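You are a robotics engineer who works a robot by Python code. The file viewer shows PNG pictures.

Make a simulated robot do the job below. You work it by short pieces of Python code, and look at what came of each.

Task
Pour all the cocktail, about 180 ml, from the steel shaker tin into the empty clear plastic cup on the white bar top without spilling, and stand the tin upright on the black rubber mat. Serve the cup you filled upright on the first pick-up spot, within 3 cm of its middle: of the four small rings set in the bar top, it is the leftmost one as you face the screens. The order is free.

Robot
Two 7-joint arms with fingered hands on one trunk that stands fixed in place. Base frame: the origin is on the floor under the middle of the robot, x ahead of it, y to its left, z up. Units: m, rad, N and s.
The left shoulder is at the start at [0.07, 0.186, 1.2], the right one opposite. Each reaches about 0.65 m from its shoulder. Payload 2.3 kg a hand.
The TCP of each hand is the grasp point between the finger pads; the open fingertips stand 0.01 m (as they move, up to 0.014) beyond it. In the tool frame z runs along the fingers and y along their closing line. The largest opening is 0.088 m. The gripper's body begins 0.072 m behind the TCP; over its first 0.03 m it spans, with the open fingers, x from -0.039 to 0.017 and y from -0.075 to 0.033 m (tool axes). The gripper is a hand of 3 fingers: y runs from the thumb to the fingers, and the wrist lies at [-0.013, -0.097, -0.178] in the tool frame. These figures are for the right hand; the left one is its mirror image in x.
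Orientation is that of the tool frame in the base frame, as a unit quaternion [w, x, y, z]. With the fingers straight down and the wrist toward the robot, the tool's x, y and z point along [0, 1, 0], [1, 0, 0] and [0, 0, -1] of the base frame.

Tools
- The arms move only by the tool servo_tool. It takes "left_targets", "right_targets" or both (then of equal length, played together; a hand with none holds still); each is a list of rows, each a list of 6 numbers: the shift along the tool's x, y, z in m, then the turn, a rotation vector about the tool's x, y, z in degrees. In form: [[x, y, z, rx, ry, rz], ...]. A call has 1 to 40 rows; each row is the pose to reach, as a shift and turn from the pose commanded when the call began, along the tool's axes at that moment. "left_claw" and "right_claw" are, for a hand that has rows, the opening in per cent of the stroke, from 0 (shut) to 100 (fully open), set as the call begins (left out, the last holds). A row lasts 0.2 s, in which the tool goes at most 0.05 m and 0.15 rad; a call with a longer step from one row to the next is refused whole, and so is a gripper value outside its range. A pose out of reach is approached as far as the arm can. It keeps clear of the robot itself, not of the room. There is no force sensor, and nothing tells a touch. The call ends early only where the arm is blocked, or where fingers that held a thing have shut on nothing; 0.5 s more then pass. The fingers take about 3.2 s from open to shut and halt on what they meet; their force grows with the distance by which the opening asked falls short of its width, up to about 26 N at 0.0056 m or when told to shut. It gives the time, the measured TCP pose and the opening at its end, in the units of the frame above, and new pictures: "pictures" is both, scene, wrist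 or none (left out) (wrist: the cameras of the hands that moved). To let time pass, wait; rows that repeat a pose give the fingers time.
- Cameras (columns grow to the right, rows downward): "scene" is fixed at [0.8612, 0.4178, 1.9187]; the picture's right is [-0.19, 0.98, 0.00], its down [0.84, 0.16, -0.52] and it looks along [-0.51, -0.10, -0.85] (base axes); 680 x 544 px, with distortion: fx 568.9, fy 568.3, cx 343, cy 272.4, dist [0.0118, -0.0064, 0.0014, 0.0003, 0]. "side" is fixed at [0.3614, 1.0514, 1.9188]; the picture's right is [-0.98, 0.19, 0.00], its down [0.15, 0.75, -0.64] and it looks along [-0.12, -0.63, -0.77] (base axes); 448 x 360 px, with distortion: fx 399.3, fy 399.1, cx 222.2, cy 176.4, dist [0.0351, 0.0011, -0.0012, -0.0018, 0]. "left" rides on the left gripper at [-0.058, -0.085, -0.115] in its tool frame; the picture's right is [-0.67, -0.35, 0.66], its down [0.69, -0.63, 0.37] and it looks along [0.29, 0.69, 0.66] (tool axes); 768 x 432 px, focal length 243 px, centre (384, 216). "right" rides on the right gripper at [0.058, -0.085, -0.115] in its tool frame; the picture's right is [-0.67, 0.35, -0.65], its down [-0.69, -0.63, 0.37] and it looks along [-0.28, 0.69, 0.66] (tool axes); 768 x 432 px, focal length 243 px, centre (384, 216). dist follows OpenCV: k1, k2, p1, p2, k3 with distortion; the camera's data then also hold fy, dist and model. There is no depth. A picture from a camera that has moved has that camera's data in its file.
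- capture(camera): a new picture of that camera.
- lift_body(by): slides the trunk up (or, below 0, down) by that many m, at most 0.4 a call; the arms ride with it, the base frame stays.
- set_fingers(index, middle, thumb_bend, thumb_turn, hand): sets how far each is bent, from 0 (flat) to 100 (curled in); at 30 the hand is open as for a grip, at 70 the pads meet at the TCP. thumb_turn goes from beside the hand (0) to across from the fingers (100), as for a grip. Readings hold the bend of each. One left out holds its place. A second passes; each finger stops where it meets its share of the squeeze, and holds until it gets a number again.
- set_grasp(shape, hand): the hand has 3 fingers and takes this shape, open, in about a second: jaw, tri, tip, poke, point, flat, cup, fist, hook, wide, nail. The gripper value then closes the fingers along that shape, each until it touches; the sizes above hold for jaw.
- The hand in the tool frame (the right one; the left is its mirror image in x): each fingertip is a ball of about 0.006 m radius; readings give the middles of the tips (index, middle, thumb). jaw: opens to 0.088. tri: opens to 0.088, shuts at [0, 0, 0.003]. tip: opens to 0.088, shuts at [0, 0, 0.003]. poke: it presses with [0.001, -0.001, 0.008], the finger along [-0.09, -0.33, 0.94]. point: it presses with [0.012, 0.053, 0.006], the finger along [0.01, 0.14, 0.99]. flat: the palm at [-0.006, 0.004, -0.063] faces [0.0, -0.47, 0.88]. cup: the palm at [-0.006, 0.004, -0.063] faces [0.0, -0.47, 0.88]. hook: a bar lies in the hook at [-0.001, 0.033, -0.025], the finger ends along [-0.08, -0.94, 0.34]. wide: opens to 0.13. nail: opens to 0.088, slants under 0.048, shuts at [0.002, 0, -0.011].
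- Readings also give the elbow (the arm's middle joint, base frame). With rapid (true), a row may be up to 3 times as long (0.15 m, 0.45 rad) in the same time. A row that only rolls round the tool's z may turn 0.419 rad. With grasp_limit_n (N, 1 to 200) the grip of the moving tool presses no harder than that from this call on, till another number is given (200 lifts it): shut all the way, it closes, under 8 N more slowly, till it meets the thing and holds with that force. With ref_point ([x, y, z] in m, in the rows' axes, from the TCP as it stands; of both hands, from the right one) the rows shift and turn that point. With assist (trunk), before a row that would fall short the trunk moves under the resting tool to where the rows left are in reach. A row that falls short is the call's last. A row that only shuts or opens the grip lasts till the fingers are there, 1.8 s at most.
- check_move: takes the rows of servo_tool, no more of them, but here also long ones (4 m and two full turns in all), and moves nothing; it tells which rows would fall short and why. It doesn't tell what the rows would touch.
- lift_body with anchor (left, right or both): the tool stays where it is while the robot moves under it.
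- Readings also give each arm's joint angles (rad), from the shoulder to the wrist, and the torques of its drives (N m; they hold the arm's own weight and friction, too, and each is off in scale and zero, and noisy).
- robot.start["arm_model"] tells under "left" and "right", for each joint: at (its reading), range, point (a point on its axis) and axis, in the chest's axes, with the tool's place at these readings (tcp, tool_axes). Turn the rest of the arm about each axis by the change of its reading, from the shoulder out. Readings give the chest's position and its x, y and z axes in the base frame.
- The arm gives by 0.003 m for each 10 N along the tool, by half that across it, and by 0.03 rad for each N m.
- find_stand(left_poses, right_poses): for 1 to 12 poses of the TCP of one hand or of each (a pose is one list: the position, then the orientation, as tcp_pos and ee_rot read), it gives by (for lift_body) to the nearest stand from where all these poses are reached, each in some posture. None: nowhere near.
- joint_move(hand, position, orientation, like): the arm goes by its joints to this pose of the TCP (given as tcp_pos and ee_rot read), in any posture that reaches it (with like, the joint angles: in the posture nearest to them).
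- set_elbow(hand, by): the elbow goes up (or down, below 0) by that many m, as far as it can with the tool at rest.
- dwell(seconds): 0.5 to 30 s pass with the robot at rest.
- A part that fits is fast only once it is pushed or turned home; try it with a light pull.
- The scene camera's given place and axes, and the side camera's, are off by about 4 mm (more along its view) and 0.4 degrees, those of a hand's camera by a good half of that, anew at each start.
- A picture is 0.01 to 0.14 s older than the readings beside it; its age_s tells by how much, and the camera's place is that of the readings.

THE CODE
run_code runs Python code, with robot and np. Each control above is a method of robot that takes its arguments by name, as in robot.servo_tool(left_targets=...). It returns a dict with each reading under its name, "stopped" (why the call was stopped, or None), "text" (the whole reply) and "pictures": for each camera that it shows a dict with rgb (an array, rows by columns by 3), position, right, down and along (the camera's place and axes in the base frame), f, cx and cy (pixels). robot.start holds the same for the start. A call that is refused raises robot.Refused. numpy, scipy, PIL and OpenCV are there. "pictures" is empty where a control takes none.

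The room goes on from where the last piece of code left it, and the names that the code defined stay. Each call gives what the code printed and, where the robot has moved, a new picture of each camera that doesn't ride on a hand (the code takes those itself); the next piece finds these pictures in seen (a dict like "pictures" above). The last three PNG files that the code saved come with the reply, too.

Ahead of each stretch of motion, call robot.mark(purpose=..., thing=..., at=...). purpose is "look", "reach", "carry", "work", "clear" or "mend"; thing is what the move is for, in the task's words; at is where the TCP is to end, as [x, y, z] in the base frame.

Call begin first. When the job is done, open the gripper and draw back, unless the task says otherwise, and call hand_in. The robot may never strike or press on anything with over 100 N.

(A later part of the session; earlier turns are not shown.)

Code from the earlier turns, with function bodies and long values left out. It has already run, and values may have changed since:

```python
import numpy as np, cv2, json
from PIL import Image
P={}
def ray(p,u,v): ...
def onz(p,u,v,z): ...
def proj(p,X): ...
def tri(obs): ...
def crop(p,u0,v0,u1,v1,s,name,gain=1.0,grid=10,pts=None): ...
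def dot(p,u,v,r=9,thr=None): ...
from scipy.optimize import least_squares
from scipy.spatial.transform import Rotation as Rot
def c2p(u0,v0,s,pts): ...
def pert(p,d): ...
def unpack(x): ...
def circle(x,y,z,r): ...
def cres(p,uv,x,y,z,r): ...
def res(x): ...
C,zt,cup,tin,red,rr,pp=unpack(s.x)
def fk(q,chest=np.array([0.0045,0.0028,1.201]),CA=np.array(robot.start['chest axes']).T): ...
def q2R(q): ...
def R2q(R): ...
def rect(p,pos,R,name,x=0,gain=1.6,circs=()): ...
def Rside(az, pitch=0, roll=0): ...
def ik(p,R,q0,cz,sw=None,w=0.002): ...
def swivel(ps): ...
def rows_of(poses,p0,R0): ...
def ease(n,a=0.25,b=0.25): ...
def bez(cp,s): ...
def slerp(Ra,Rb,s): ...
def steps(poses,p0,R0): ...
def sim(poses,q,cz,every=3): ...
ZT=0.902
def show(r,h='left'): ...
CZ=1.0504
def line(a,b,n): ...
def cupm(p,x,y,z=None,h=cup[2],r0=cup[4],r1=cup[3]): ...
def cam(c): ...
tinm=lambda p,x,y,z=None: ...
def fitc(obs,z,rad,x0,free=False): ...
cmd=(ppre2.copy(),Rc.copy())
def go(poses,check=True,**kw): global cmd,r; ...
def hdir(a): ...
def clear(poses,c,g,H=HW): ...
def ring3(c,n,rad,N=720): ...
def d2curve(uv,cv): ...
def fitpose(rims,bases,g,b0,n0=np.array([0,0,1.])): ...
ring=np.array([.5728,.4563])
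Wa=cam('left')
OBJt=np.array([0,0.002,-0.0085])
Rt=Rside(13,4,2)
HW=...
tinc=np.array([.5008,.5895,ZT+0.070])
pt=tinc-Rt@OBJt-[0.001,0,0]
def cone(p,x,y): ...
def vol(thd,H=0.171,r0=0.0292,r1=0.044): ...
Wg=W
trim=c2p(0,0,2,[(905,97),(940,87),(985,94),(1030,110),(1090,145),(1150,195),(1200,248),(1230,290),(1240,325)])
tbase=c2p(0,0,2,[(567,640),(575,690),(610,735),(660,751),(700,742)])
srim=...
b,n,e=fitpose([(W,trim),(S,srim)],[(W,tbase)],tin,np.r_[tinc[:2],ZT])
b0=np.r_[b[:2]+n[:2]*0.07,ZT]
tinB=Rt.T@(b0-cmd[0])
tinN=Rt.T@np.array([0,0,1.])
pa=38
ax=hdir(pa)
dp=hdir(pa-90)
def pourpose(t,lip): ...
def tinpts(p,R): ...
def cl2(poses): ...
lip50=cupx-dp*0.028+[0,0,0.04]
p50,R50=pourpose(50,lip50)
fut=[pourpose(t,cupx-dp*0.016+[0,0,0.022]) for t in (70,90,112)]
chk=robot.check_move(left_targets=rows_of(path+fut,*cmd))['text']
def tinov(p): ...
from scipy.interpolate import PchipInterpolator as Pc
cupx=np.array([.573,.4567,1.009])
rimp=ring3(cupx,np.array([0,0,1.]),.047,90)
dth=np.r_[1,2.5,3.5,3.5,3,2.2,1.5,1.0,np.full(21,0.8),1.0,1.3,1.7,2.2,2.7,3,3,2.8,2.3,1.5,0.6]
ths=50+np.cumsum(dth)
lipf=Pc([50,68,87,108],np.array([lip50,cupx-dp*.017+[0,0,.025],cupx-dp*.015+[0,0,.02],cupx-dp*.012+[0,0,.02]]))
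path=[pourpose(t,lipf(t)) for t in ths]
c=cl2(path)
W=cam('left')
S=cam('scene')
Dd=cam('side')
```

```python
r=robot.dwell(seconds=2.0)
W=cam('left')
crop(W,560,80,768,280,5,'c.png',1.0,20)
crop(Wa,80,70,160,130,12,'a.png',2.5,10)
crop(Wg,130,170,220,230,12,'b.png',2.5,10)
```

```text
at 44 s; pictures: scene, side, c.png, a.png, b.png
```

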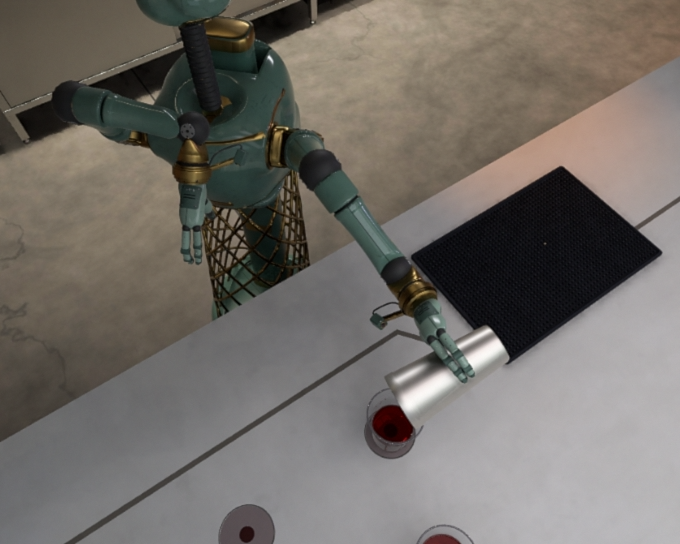

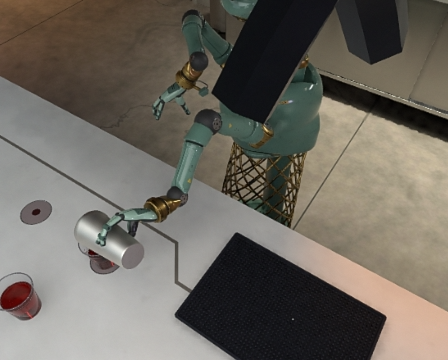

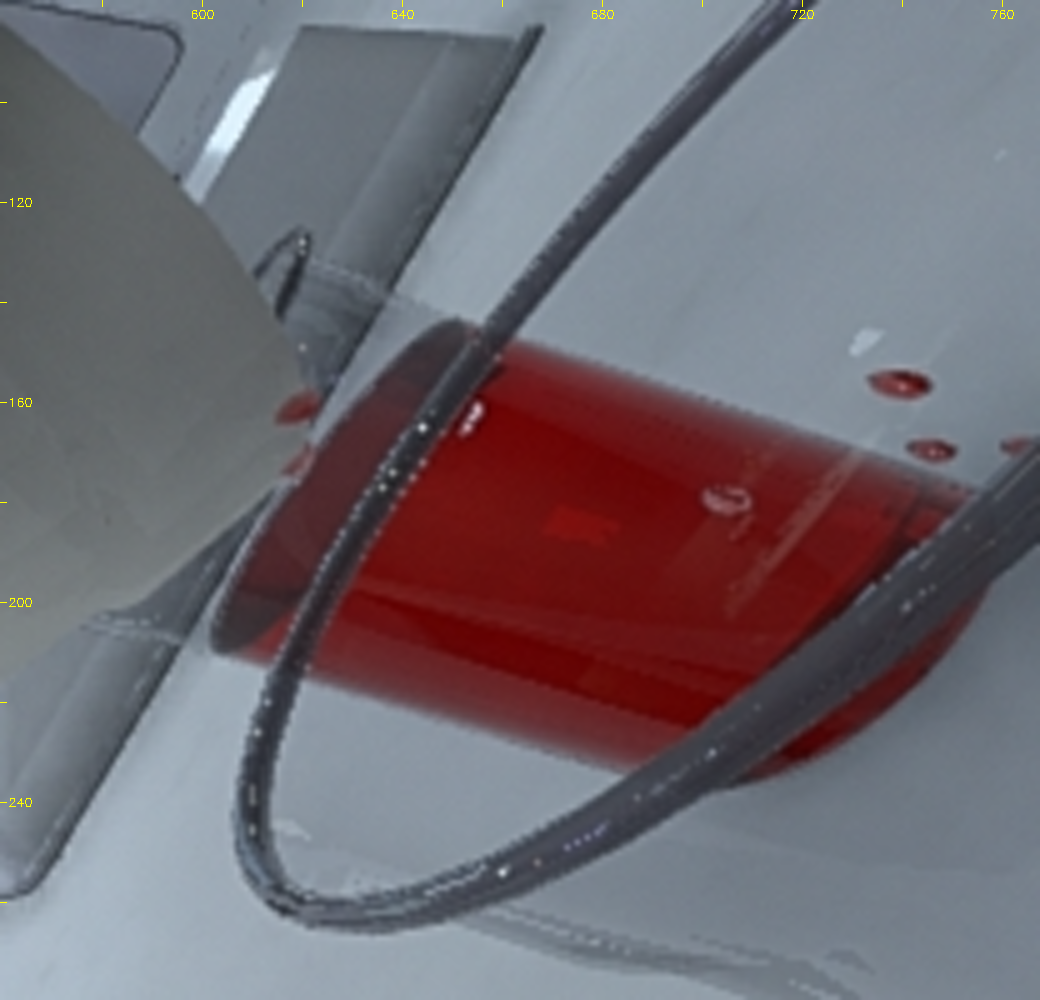

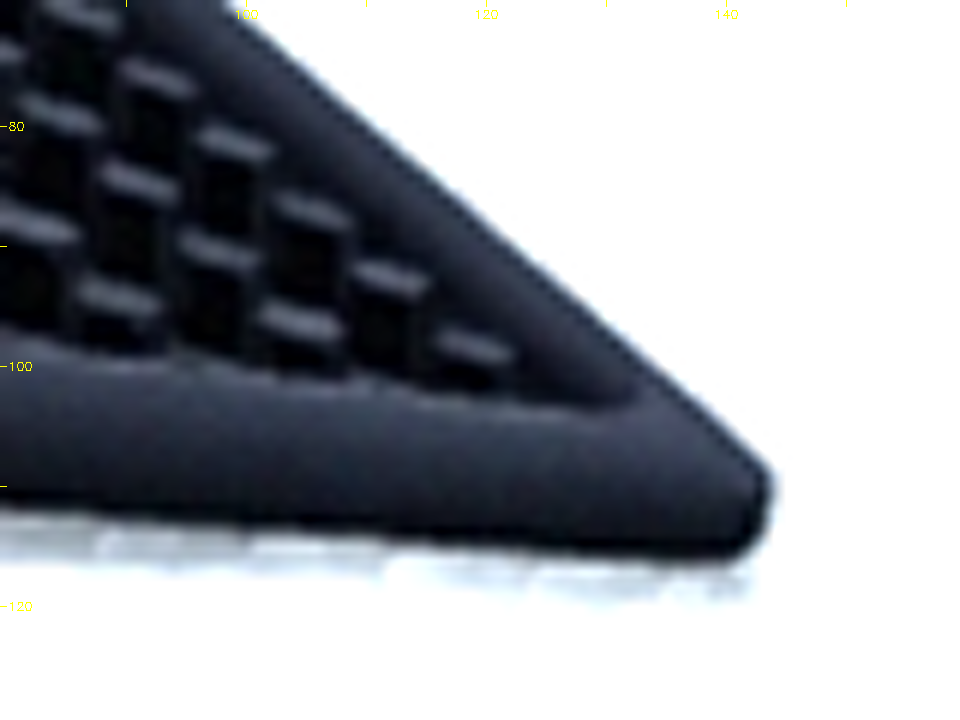

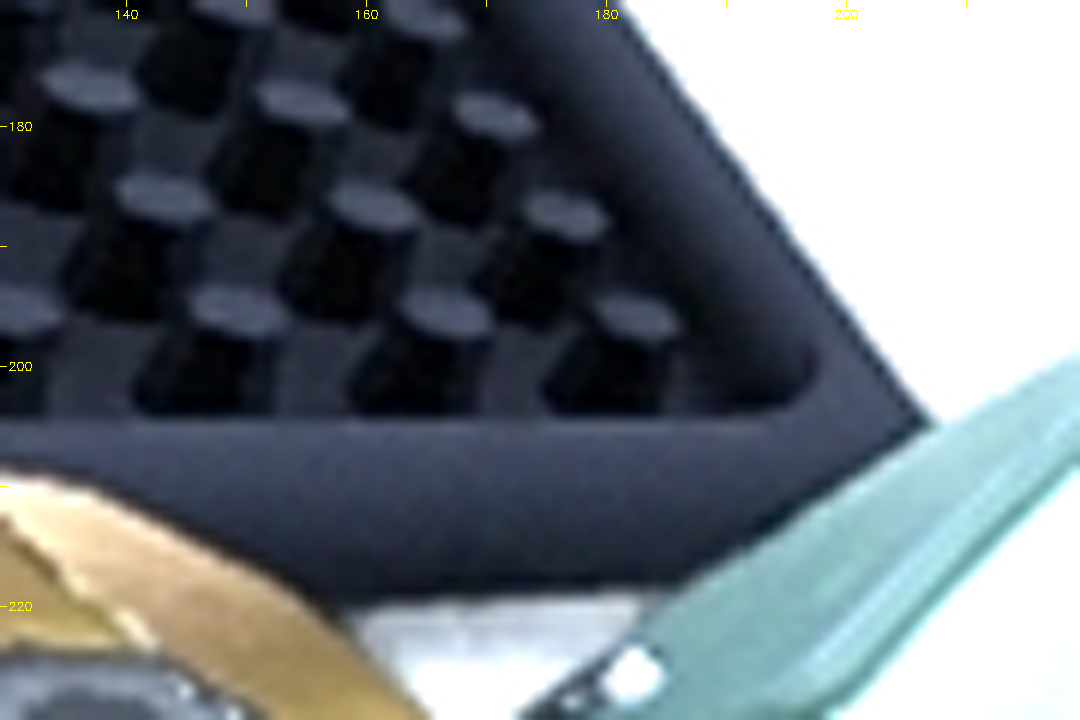

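```python
A_=c2p(80,70,12,[(474,348),(390,277),(312,211),(300,323),(120,298)]);B_=c2p(130,170,12,[(637,318),(567,216),(495,117),(449,314),(238,313)])
for a,b in zip(A_,B_): print(tri([(Wa,*a),(Wg,*b)]))
ZM=0.911
t0=ths[-1];lipA=lipf(t0)
def backpath(spot,az):
    Rm=Rot.from_euler('z',az-13,degrees=True).as_matrix()@Rt
    pm=np.r_[spot,ZM]-Rm@tinB;hov=pm+[0,0,0.012]
    n=28;tt=np.r_[t0*(1-ease(21,.2,.35)),np.zeros(n-21)]
    ss=np.r_[np.zeros(4),ease(n-4,.45,.45)]
    out=[]
    for t,s_ in zip(tt,ss):
        Rw=Rot.from_rotvec(ax*np.radians(t)).as_matrix()
        # keep the lip over the cup until the tin is back under 80 deg, then let the hand travel
        te=t if t>92 else 92-14*(1-np.exp(-(92-t)/14))
        pa_=pourpose(te,lipA+[0,0,0.008*(t0-te)/30])[0]
        p=bez([pa_,pa_+[-.06,.05,-0.005],hov+[0.01,-0.003,.03],hov],s_)
        out.append((p,Rot.from_euler('z',(az-13)*s_,degrees=True).as_matrix()@Rw@Rt))
    return out,pm,Rm
for spot,az in [([.25,.70],40),([.22,.70],45),([.27,.68],38)]:
    path,pm,Rm=backpath(spot,az)
    u=(np.array(spot)-[.2,.447]);print(spot,u@[-.707,.707],u@[.707,.707],steps(path,*cmd))
    ret=[(pm,Rm),(pm-0.05*hdir(az),Rm),(pm-0.11*hdir(az+5)+[0,0,.04],Rm)]
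    print(robot.check_move(left_targets=rows_of(path+ret,*cmd))['text'])
    sim(path+ret,np.array(r['left_joint angles']),CZ,7)
path,pm,Rm=backpath([.25,.70],40);print(np.c_[[p for p,_ in path],cl2(path)])
```

```text
(array([0.3857, 0.6568, 0.9095]), [0.0007, 0.0007])
(array([0.3795, 0.6623, 0.9101]), [0.0008, 0.0008])
(array([0.3731, 0.6689, 0.9099]), [0.0008, 0.0008])
(array([0.3794, 0.6502, 0.9097]), [0.0008, 0.0008])
(array([0.3732, 0.6435, 0.9099]), [0.0007, 0.0007])
[0.25, 0.7] 0.14352099999999995 0.21422099999999994 (np.float64(0.023468018889868138), 0.11483160869526596)
every row is in reach
left fingertips at the last pose, as now bent (base frame): [[0.157, 0.657, 1.025], [0.157, 0.653, 1.012], [0.208, 0.592, 1.019]]
0 [0.514 0.538 1.098] [ 2.33  0.29 -0.76  1.41 -0.01  0.86  0.05] 0.0 el [0.239 0.267 1.185] wr [0.35  0.419 1.088] 201
7 [0.487 0.566 1.058] [ 2.39  0.54 -0.56  1.44  0.08  0.94  0.35] 0.0 el [0.214 0.315 1.176] wr [0.333 0.435 1.046] 182
14 [0.379 0.635 1.038] [ 2.79  0.87 -0.69  1.58  0.05  0.95  0.77] 0.0 el [0.134 0.371 1.171] wr [0.256 0.474 1.03 ] 160
21 [0.27  0.695 1.006] [ 2.94  0.98 -1.04  1.55  0.    0.92  1.25] 0.0 el [0.104 0.388 1.156] wr [0.182 0.512 1.002] 165
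28 [0.255 0.702 0.98 ] [ 2.9   1.07 -1.01  1.51  0.06  0.98  1.22] 0.0 el [0.105 0.396 1.137] wr [0.18  0.513 0.977] 165
30 [0.177 0.624 1.02 ] [ 2.95  0.68 -1.4   2.13 -0.1   1.23  1.61] 0.0 el [0.106 0.348 1.21 ] wr [0.102 0.436 1.017] 184
[0.22, 0.7] 0.16473099999999996 0.19301099999999993 (np.float64(0.02581808723073724), 0.11626561474615606)
every row is in reach
left fingertips at the last pose, as now bent (base frame): [[0.131, 0.649, 1.025], [0.132, 0.645, 1.012], [0.187, 0.589, 1.019]]
0 [0.514 0.538 1.098] [ 2.33  0.29 -0.76  1.41 -0.01  0.86  0.05] 0.0 el [0.239 0.267 1.185] wr [0.35  0.419 1.088] 201
7 [0.487 0.566 1.058] [ 2.39  0.54 -0.56  1.45  0.09  0.94  0.35] 0.0 el [0.215 0.314 1.176] wr [0.333 0.434 1.046] 182
14 [0.367 0.635 1.038] [ 2.81  0.85 -0.73  1.63  0.08  0.99  0.76] 0.0 el [0.132 0.369 1.176] wr [0.25  0.469 1.03 ] 161
21 [0.242 0.695 1.006] [ 2.95  0.94 -1.11  1.62  0.06  0.96  1.29] 0.0 el [0.104 0.384 1.164] wr [0.167 0.506 1.002] 169
28 [0.225 0.702 0.98 ] [ 2.9   1.03 -1.08  1.57  0.13  1.03  1.25] 0.0 el [0.105 0.393 1.145] wr [0.167 0.508 0.977] 169
30 [0.154 0.618 1.02 ] [ 2.95  0.66 -1.42  2.2  -0.02  1.27  1.61] 0.0 el [0.106 0.344 1.213] wr [0.096 0.424 1.017] 185
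[0.27, 0.68] 0.11524100000000002 0.21422100000000002 (np.float64(0.02105598216274166), 0.1143217723777104)
every row is in reach
left fingertips at the last pose, as now bent (base frame): [[0.176, 0.64, 1.025], [0.176, 0.637, 1.012], [0.224, 0.574, 1.019]]
0 [0.514 0.538 1.098] [ 2.33  0.29 -0.76  1.41 -0.01  0.86  0.05] 0.0 el [0.239 0.267 1.185] wr [0.35  0.419 1.088] 201
7 [0.487 0.566 1.058] [ 2.39  0.54 -0.56  1.44  0.07  0.94  0.35] 0.0 el [0.214 0.315 1.176] wr [0.333 0.435 1.046] 182
14 [0.387 0.627 1.038] [ 2.77  0.86 -0.66  1.6   0.06  0.96  0.76] 0.0 el [0.137 0.37  1.172] wr [0.261 0.467 1.03 ] 160
21 [0.289 0.676 1.006] [ 2.95  0.96 -0.98  1.62  0.02  0.97  1.19] 0.0 el [0.106 0.385 1.16 ] wr [0.195 0.496 1.002] 162
28 [0.275 0.682 0.98 ] [ 2.9   1.05 -0.95  1.59  0.06  1.04  1.17] 0.0 el [0.107 0.394 1.142] wr [0.194 0.496 0.977] 162
30 [0.194 0.607 1.02 ] [ 2.95  0.65 -1.34  2.2  -0.08  1.28  1.57] 0.0 el [0.109 0.343 1.214] wr [0.113 0.421 1.017] 182
[[0.5142 0.5381 1.098  0.0315 0.1273]
 [0.5118 0.5412 1.0936 0.0308 0.1283]
 [0.5086 0.5453 1.0865 0.0296 0.1296]
 [0.5053 0.5495 1.0774 0.0279 0.1312]
 [0.5024 0.5528 1.0698 0.0282 0.1351]
 [0.4988 0.5563 1.0646 0.0313 0.1227]
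 [0.4938 0.5605 1.061  0.0366 0.1124]
 [0.487  0.5658 1.0582 0.044  0.1035]
 [0.478  0.5725 1.0559 0.054  0.0956]
 [0.4665 0.5805 1.0536 0.0667 0.0886]
 [0.4525 0.5898 1.0512 0.0826 0.0822]
 [0.4363 0.6002 1.0484 0.1016 0.0763]
 [0.4182 0.6114 1.0453 0.1238 0.0708]
 [0.3988 0.6231 1.0417 0.1483 0.0659]
 [0.3789 0.6349 1.0378 0.1741 0.0615]
 [0.3591 0.6462 1.0336 0.1996 0.0577]
 [0.3398 0.6571 1.0292 0.2238 0.0542]
 [0.3216 0.6672 1.0245 0.2459 0.0508]
 [0.305  0.6762 1.0197 0.2652 0.0472]
 [0.2907 0.6839 1.0149 0.2814 0.0432]
 [0.2789 0.6901 1.0102 0.2941 0.0389]
 [0.2699 0.6947 1.0059 0.3036 0.0345]
 [0.2635 0.698  1.002  0.3102 0.0306]
 [0.2593 0.7    0.9986 0.3144 0.0273]
 [0.2568 0.7011 0.9959 0.3167 0.0246]
 [0.2556 0.7017 0.9939 0.3178 0.0226]
 [0.255  0.7019 0.9927 0.3183 0.0214]
 [0.2549 0.7019 0.9923 0.3184 0.021 ]]
at 44 s; pictures: scene, side
```

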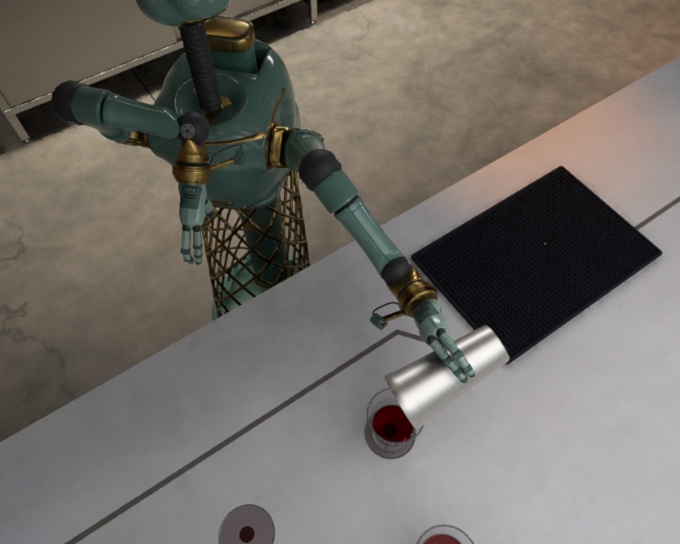

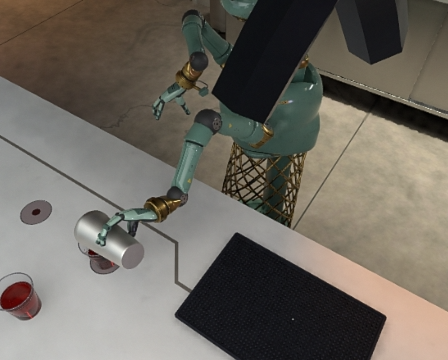

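```python
ZM=0.9103
spot=[.24,.70];azm=42
path,pm,Rm=backpath(spot,azm)
robot.mark(purpose='carry',thing='steel shaker tin to the black rubber mat',at=list(map(float,pm)))
go(path)
W=cam('left');S=cam('scene');Dd=cam('side')
crop(S,480,180,660,340,6,'b.png',1.5,10,tinov(S))
crop(Dd,60,200,330,360,4,'a.png',1.2,10)
crop(W,0,0,768,432,2,'c.png',1.2,20,np.r_[trim,tbase])
```

```text
steps [0.0243 0.1154] 28
t 49.9 stopped None
  tcp_pos [0.2444, 0.703, 0.9928]
  ee_rot [0.632, -0.25, 0.688, 0.255]
  gripper_width 0.0712
  bend [40.0, 43.0, 35.0, 99.0]
  fingertips [[-0.0041, 0.0379, 0.0038], [0.0088, 0.0346, 0.0036], [0.0011, -0.044, 0.0031]]
  joint angles [2.621, 0.888, -1.04, 1.583, 0.159, 0.963, 1.503]
  joint torques [2.07, -7.37, -0.5, -2.48, 0.09, 0.82, 0.02]
  elbow [0.1447, 0.3759, 1.1577]
  chest [0.0035, 0.0056, 1.0512]
  err [-0.0004  0.0009  0.0012] [-0.0596  0.0714 -0.0574]
at 50 s; pictures: scene, side, b.png, a.png, c.png
```

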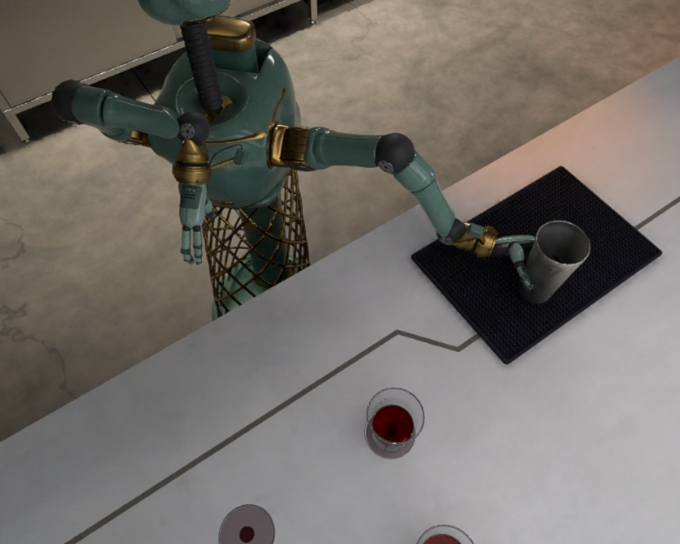

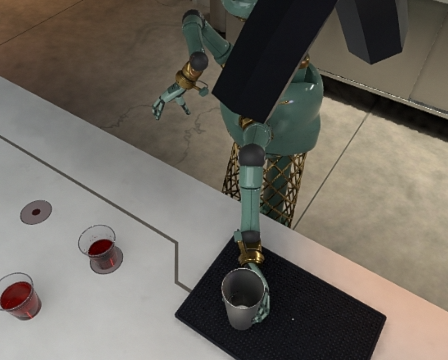

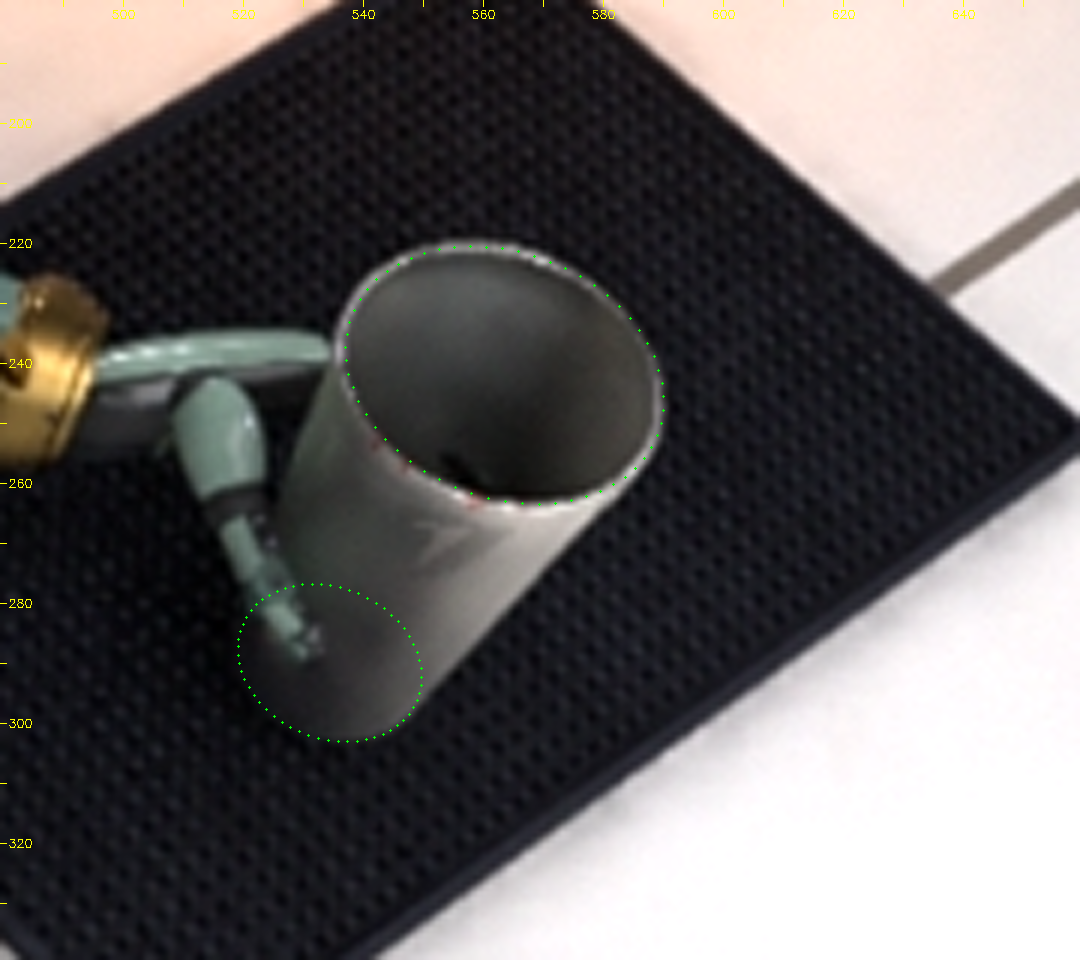

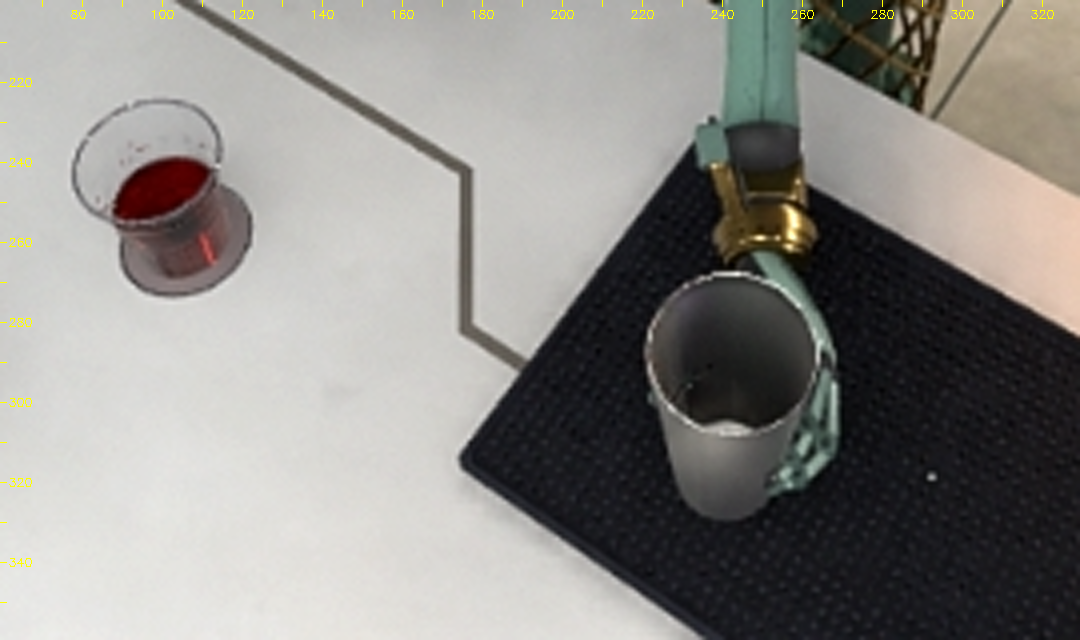

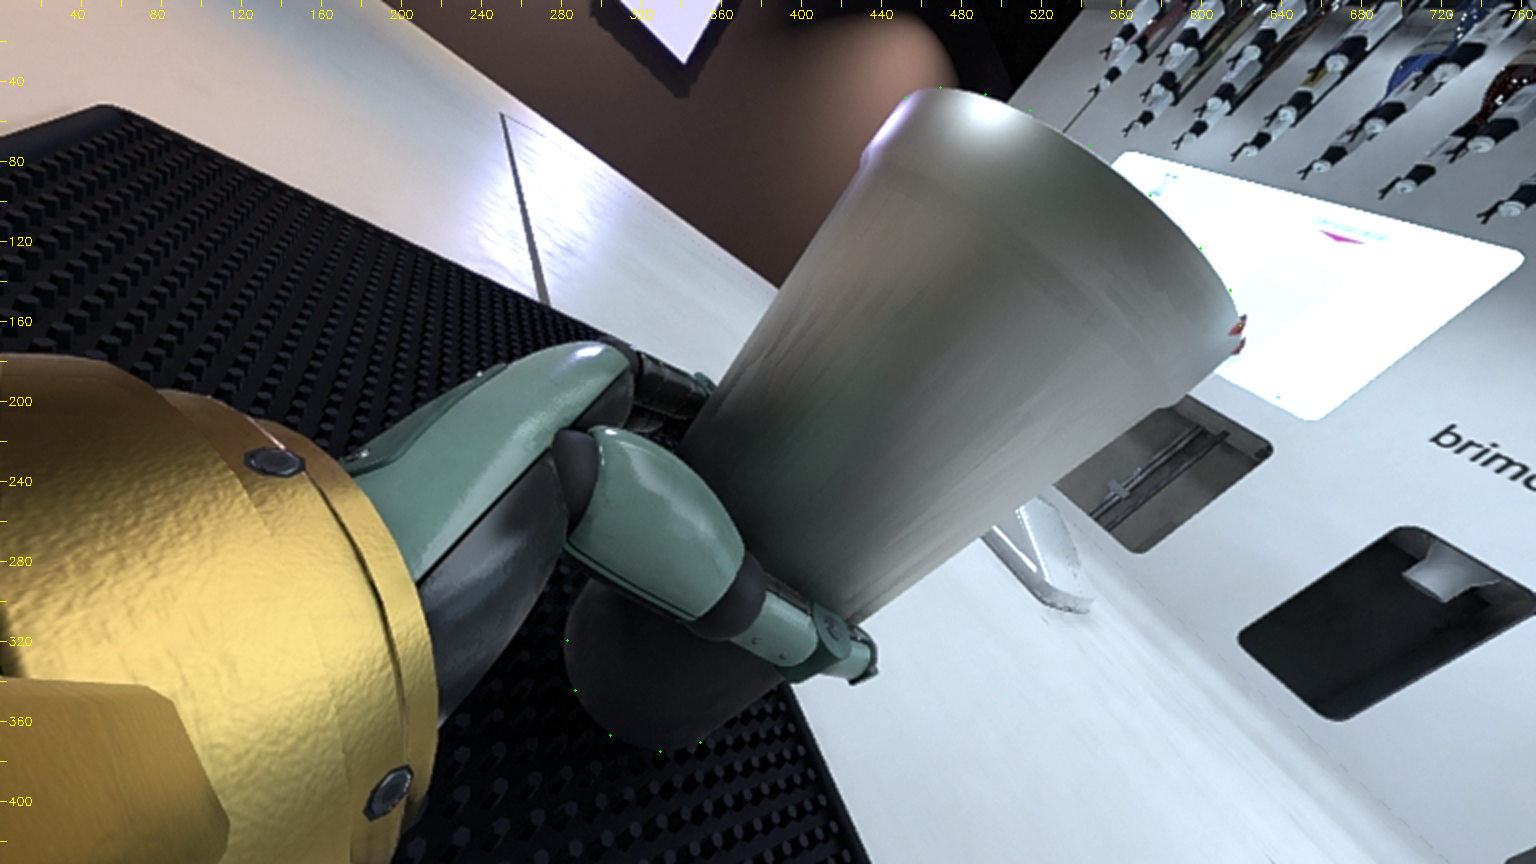

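```python
tgt=pm+[0,0,-0.001]
go([(cmd[0]+(tgt-cmd[0])*s_,Rm) for s_ in ease(4,.3,.6)])
```

```text
steps [0.0048 0.    ] 4
t 50.9 stopped None
  tcp_pos [0.2441, 0.7014, 0.9802]
  ee_rot [0.632, -0.25, 0.688, 0.256]
  gripper_width 0.0712
  bend [40.0, 43.0, 35.0, 98.0]
  fingertips [[-0.0052, 0.0382, 0.0044], [0.0088, 0.0346, 0.0036], [-0.0011, -0.0441, 0.0033]]
  joint angles [2.592, 0.93, -1.004, 1.567, 0.159, 0.998, 1.492]
  joint torques [1.47, -4.64, 0.06, -1.18, -0.12, 0.21, -0.02]
  elbow [0.1449, 0.3829, 1.1474]
  chest [0.0024, 0.0041, 1.0514]
  err [-0.0007 -0.0007  0.0016] [0.0191 0.1    0.0151]
at 51 s; pictures: scene, side
```

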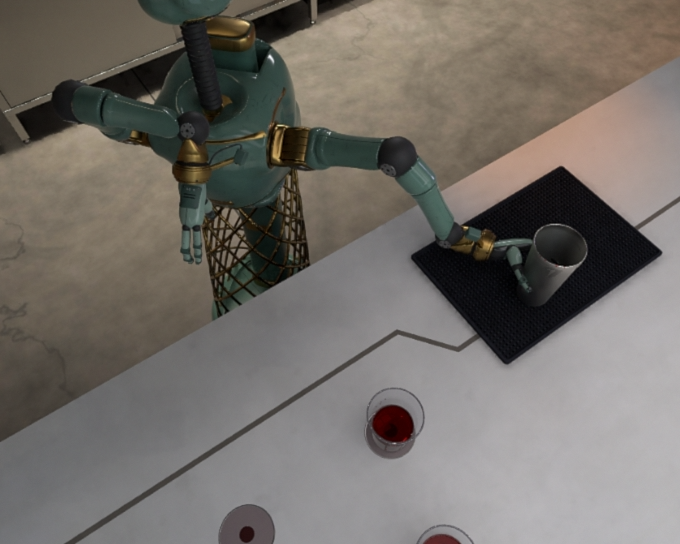

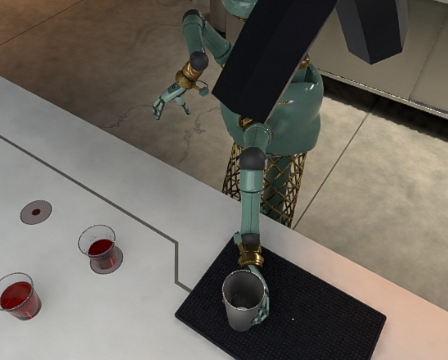

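```python
pe=cmd[0]-0.115*hdir(azm)+[0,0,.04]
path=[(bez([cmd[0],cmd[0]-0.07*hdir(azm),pe],s_),Rm) for s_ in ease(8,.5,.4)]
print(robot.check_move(left_targets=rows_of(path,*cmd))['text'])
robot.mark(purpose='clear',thing='steel shaker tin',at=list(map(float,pe)))
go([cmd],check=False,left_claw=90)
assert r['left_gripper_width']>0.1
go(path)
W=cam('left');S=cam('scene');Dd=cam('side')
crop(S,350,375,440,470,10,'b.png',1.3,10)
crop(Dd,70,215,135,280,14,'a.png',1.2,10)
crop(W,0,0,768,432,2,'c.png',1.2,20,tinm(W,*spot,ZM))
```

```text
every row is in reach
left fingertips at the last pose, as now bent (base frame): [[0.138, 0.656, 1.025], [0.138, 0.654, 1.011], [0.191, 0.594, 1.018]]
steps [0. 0.] 1
t 52.9 stopped None
  tcp_pos [0.244, 0.7021, 0.9785]
  ee_rot [0.632, -0.25, 0.688, 0.255]
  gripper_width 0.1185
  bend [19.0, 20.0, 0.0, 100.0]
  fingertips [[-0.0052, 0.0635, -0.0064], [0.0086, 0.0651, -0.0056], [0.0, -0.0647, -0.0082]]
  joint angles [2.59, 0.935, -1.0, 1.562, 0.157, 0.995, 1.492]
  joint torques [1.57, -5.48, -0.23, -2.12, 0.0, 0.51, -0.04]
  elbow [0.1415, 0.3814, 1.1476]
  chest [0.0025, 0.0038, 1.0513]
  err [-0.0008  0.     -0.0001] [-0.0596  0.0714 -0.0574]
steps [0.0226 0.    ] 8
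t 55.5 stopped None
  tcp_pos [0.1605, 0.6243, 1.0185]
  ee_rot [0.632, -0.25, 0.688, 0.255]
  gripper_width 0.1185
  bend [19.0, 20.0, 0.0, 100.0]
  fingertips [[-0.0052, 0.0635, -0.0064], [0.0086, 0.0651, -0.0056], [0.0, -0.0647, -0.0082]]
  joint angles [2.656, 0.644, -1.419, 2.162, -0.072, 1.285, 1.911]
  joint torques [0.84, -4.41, -1.09, -1.57, 0.32, 0.53, -0.05]
  elbow [0.1505, 0.3408, 1.2004]
  chest [0.0028, 0.0043, 1.0501]
  err [ 0.0012 -0.0008 -0.0001] [-0.0596  0.0714 -0.0574]
at 55 s; pictures: scene, side, b.png, a.png, c.png
```

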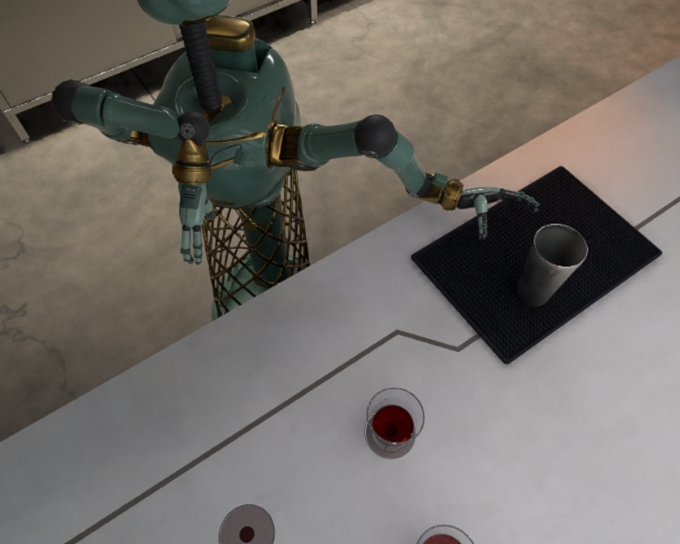

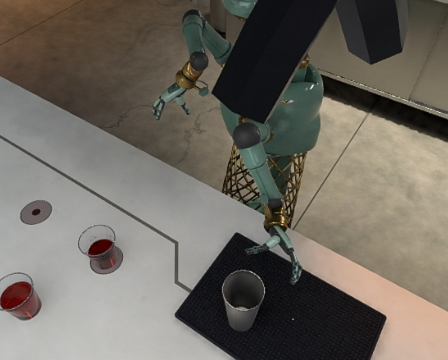

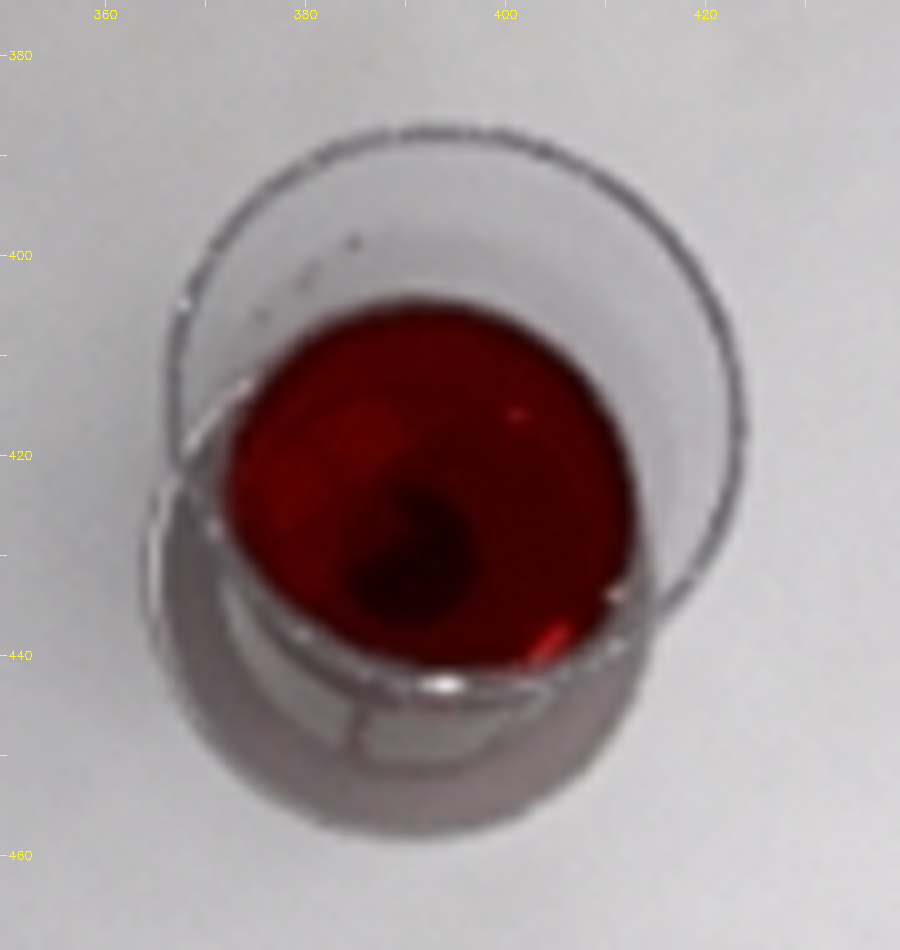

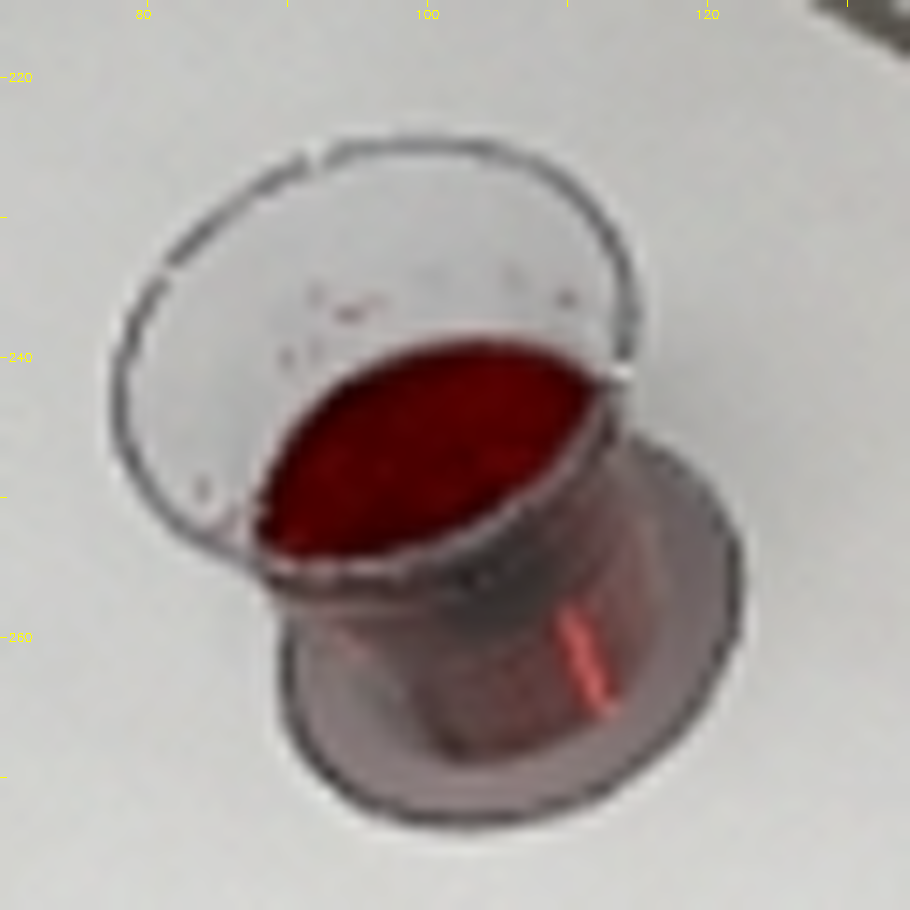

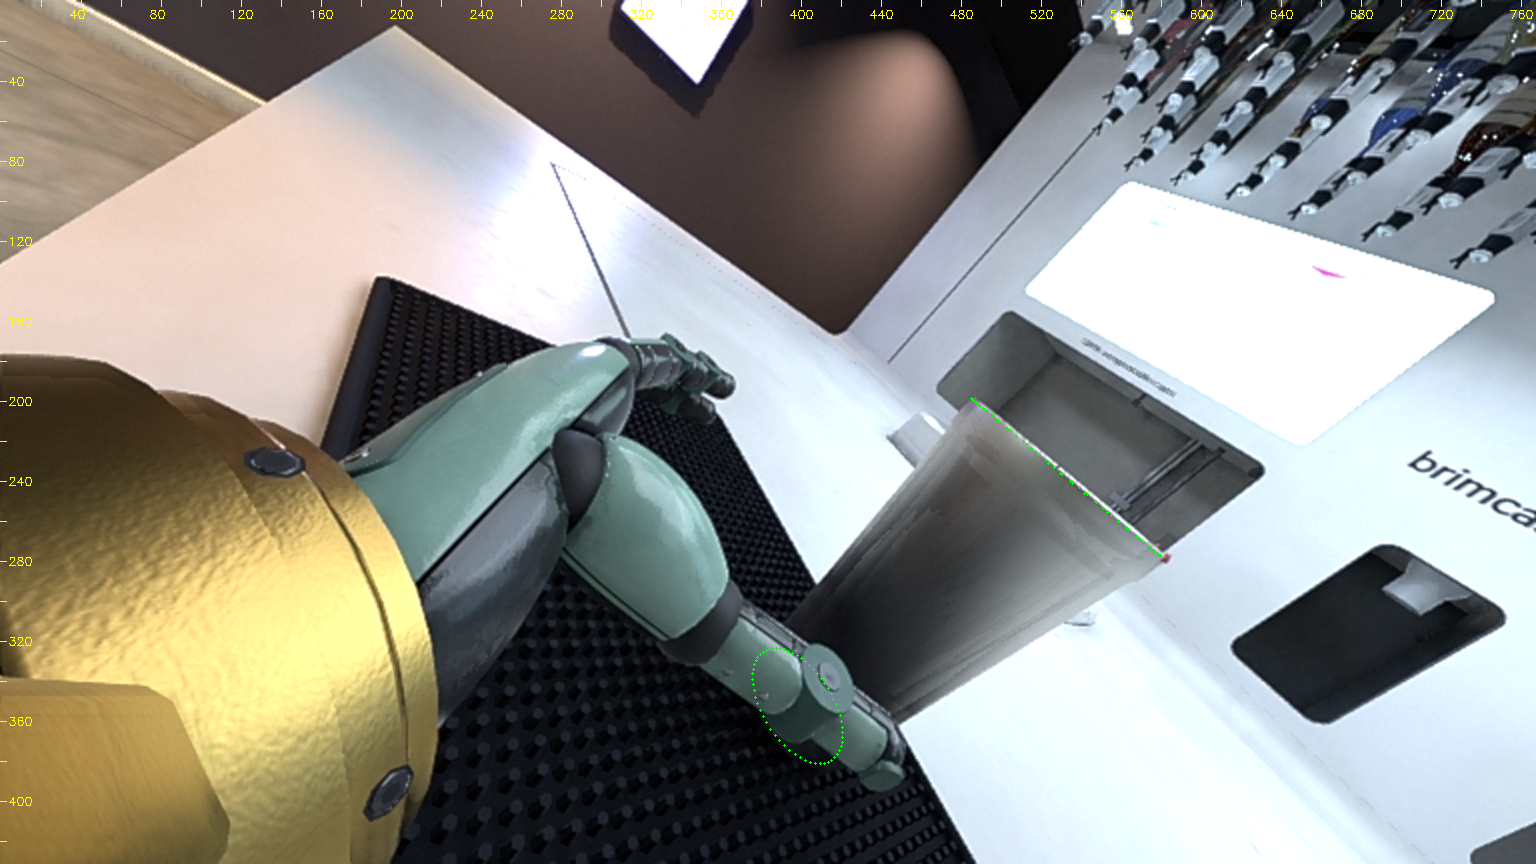

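```python
rim=[(S,c2p(350,375,10,[(440,132),(590,175),(700,285),(740,430),(690,585),(570,670),(440,686),(305,635),(205,515),(173,390),(215,250),(310,163)])),(Dd,c2p(70,215,14,[(430,143),(550,175),(625,290),(600,420),(480,520),(320,568),(170,510),(118,395),(165,275),(290,168)]))]
x,e=fitc(rim,1.008,.046,ring,True);print(x,e,'offset',np.linalg.norm(x[:2]-pp['r1']))
liq=[(S,c2p(350,375,10,[(420,298),(540,335),(615,425),(637,520),(300,345),(235,435)])),(Dd,c2p(70,215,14,[(485,338),(565,355),(400,355),(320,400),(265,490)]))]
f=lambda y:np.concatenate([cres(p,uv,x[0],x[1],y[0],y[1]) for p,uv in liq])
y=least_squares(f,[.955,.036],x_scale=.01).x;h=y[0]-ZT-.003;r1_=y[1];r0_=r1_-h*.13
print(y,'ml',np.pi*h/3*(r0_**2+r0_*r1_+r1_**2)*1e6)
d=np.abs(S['rgb'].astype(int)-P['scene']['rgb'].astype(int)).max(2);Image.fromarray(np.clip(d*4,0,255).astype(np.uint8)).save('a.png')
```

```text
[0.5745 0.4569 1.0106 0.0456] 0.22998373681610604 offset 0.0017770863425889513
[0.9555 0.035 ] ml 159.77671032379325
at 55 s; pictures: a.png
```

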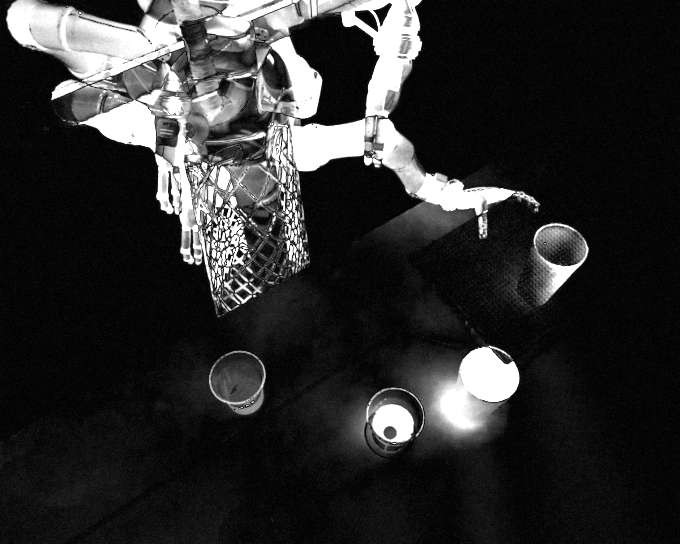

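Request:
hand_in()

```text
Handed in.
```

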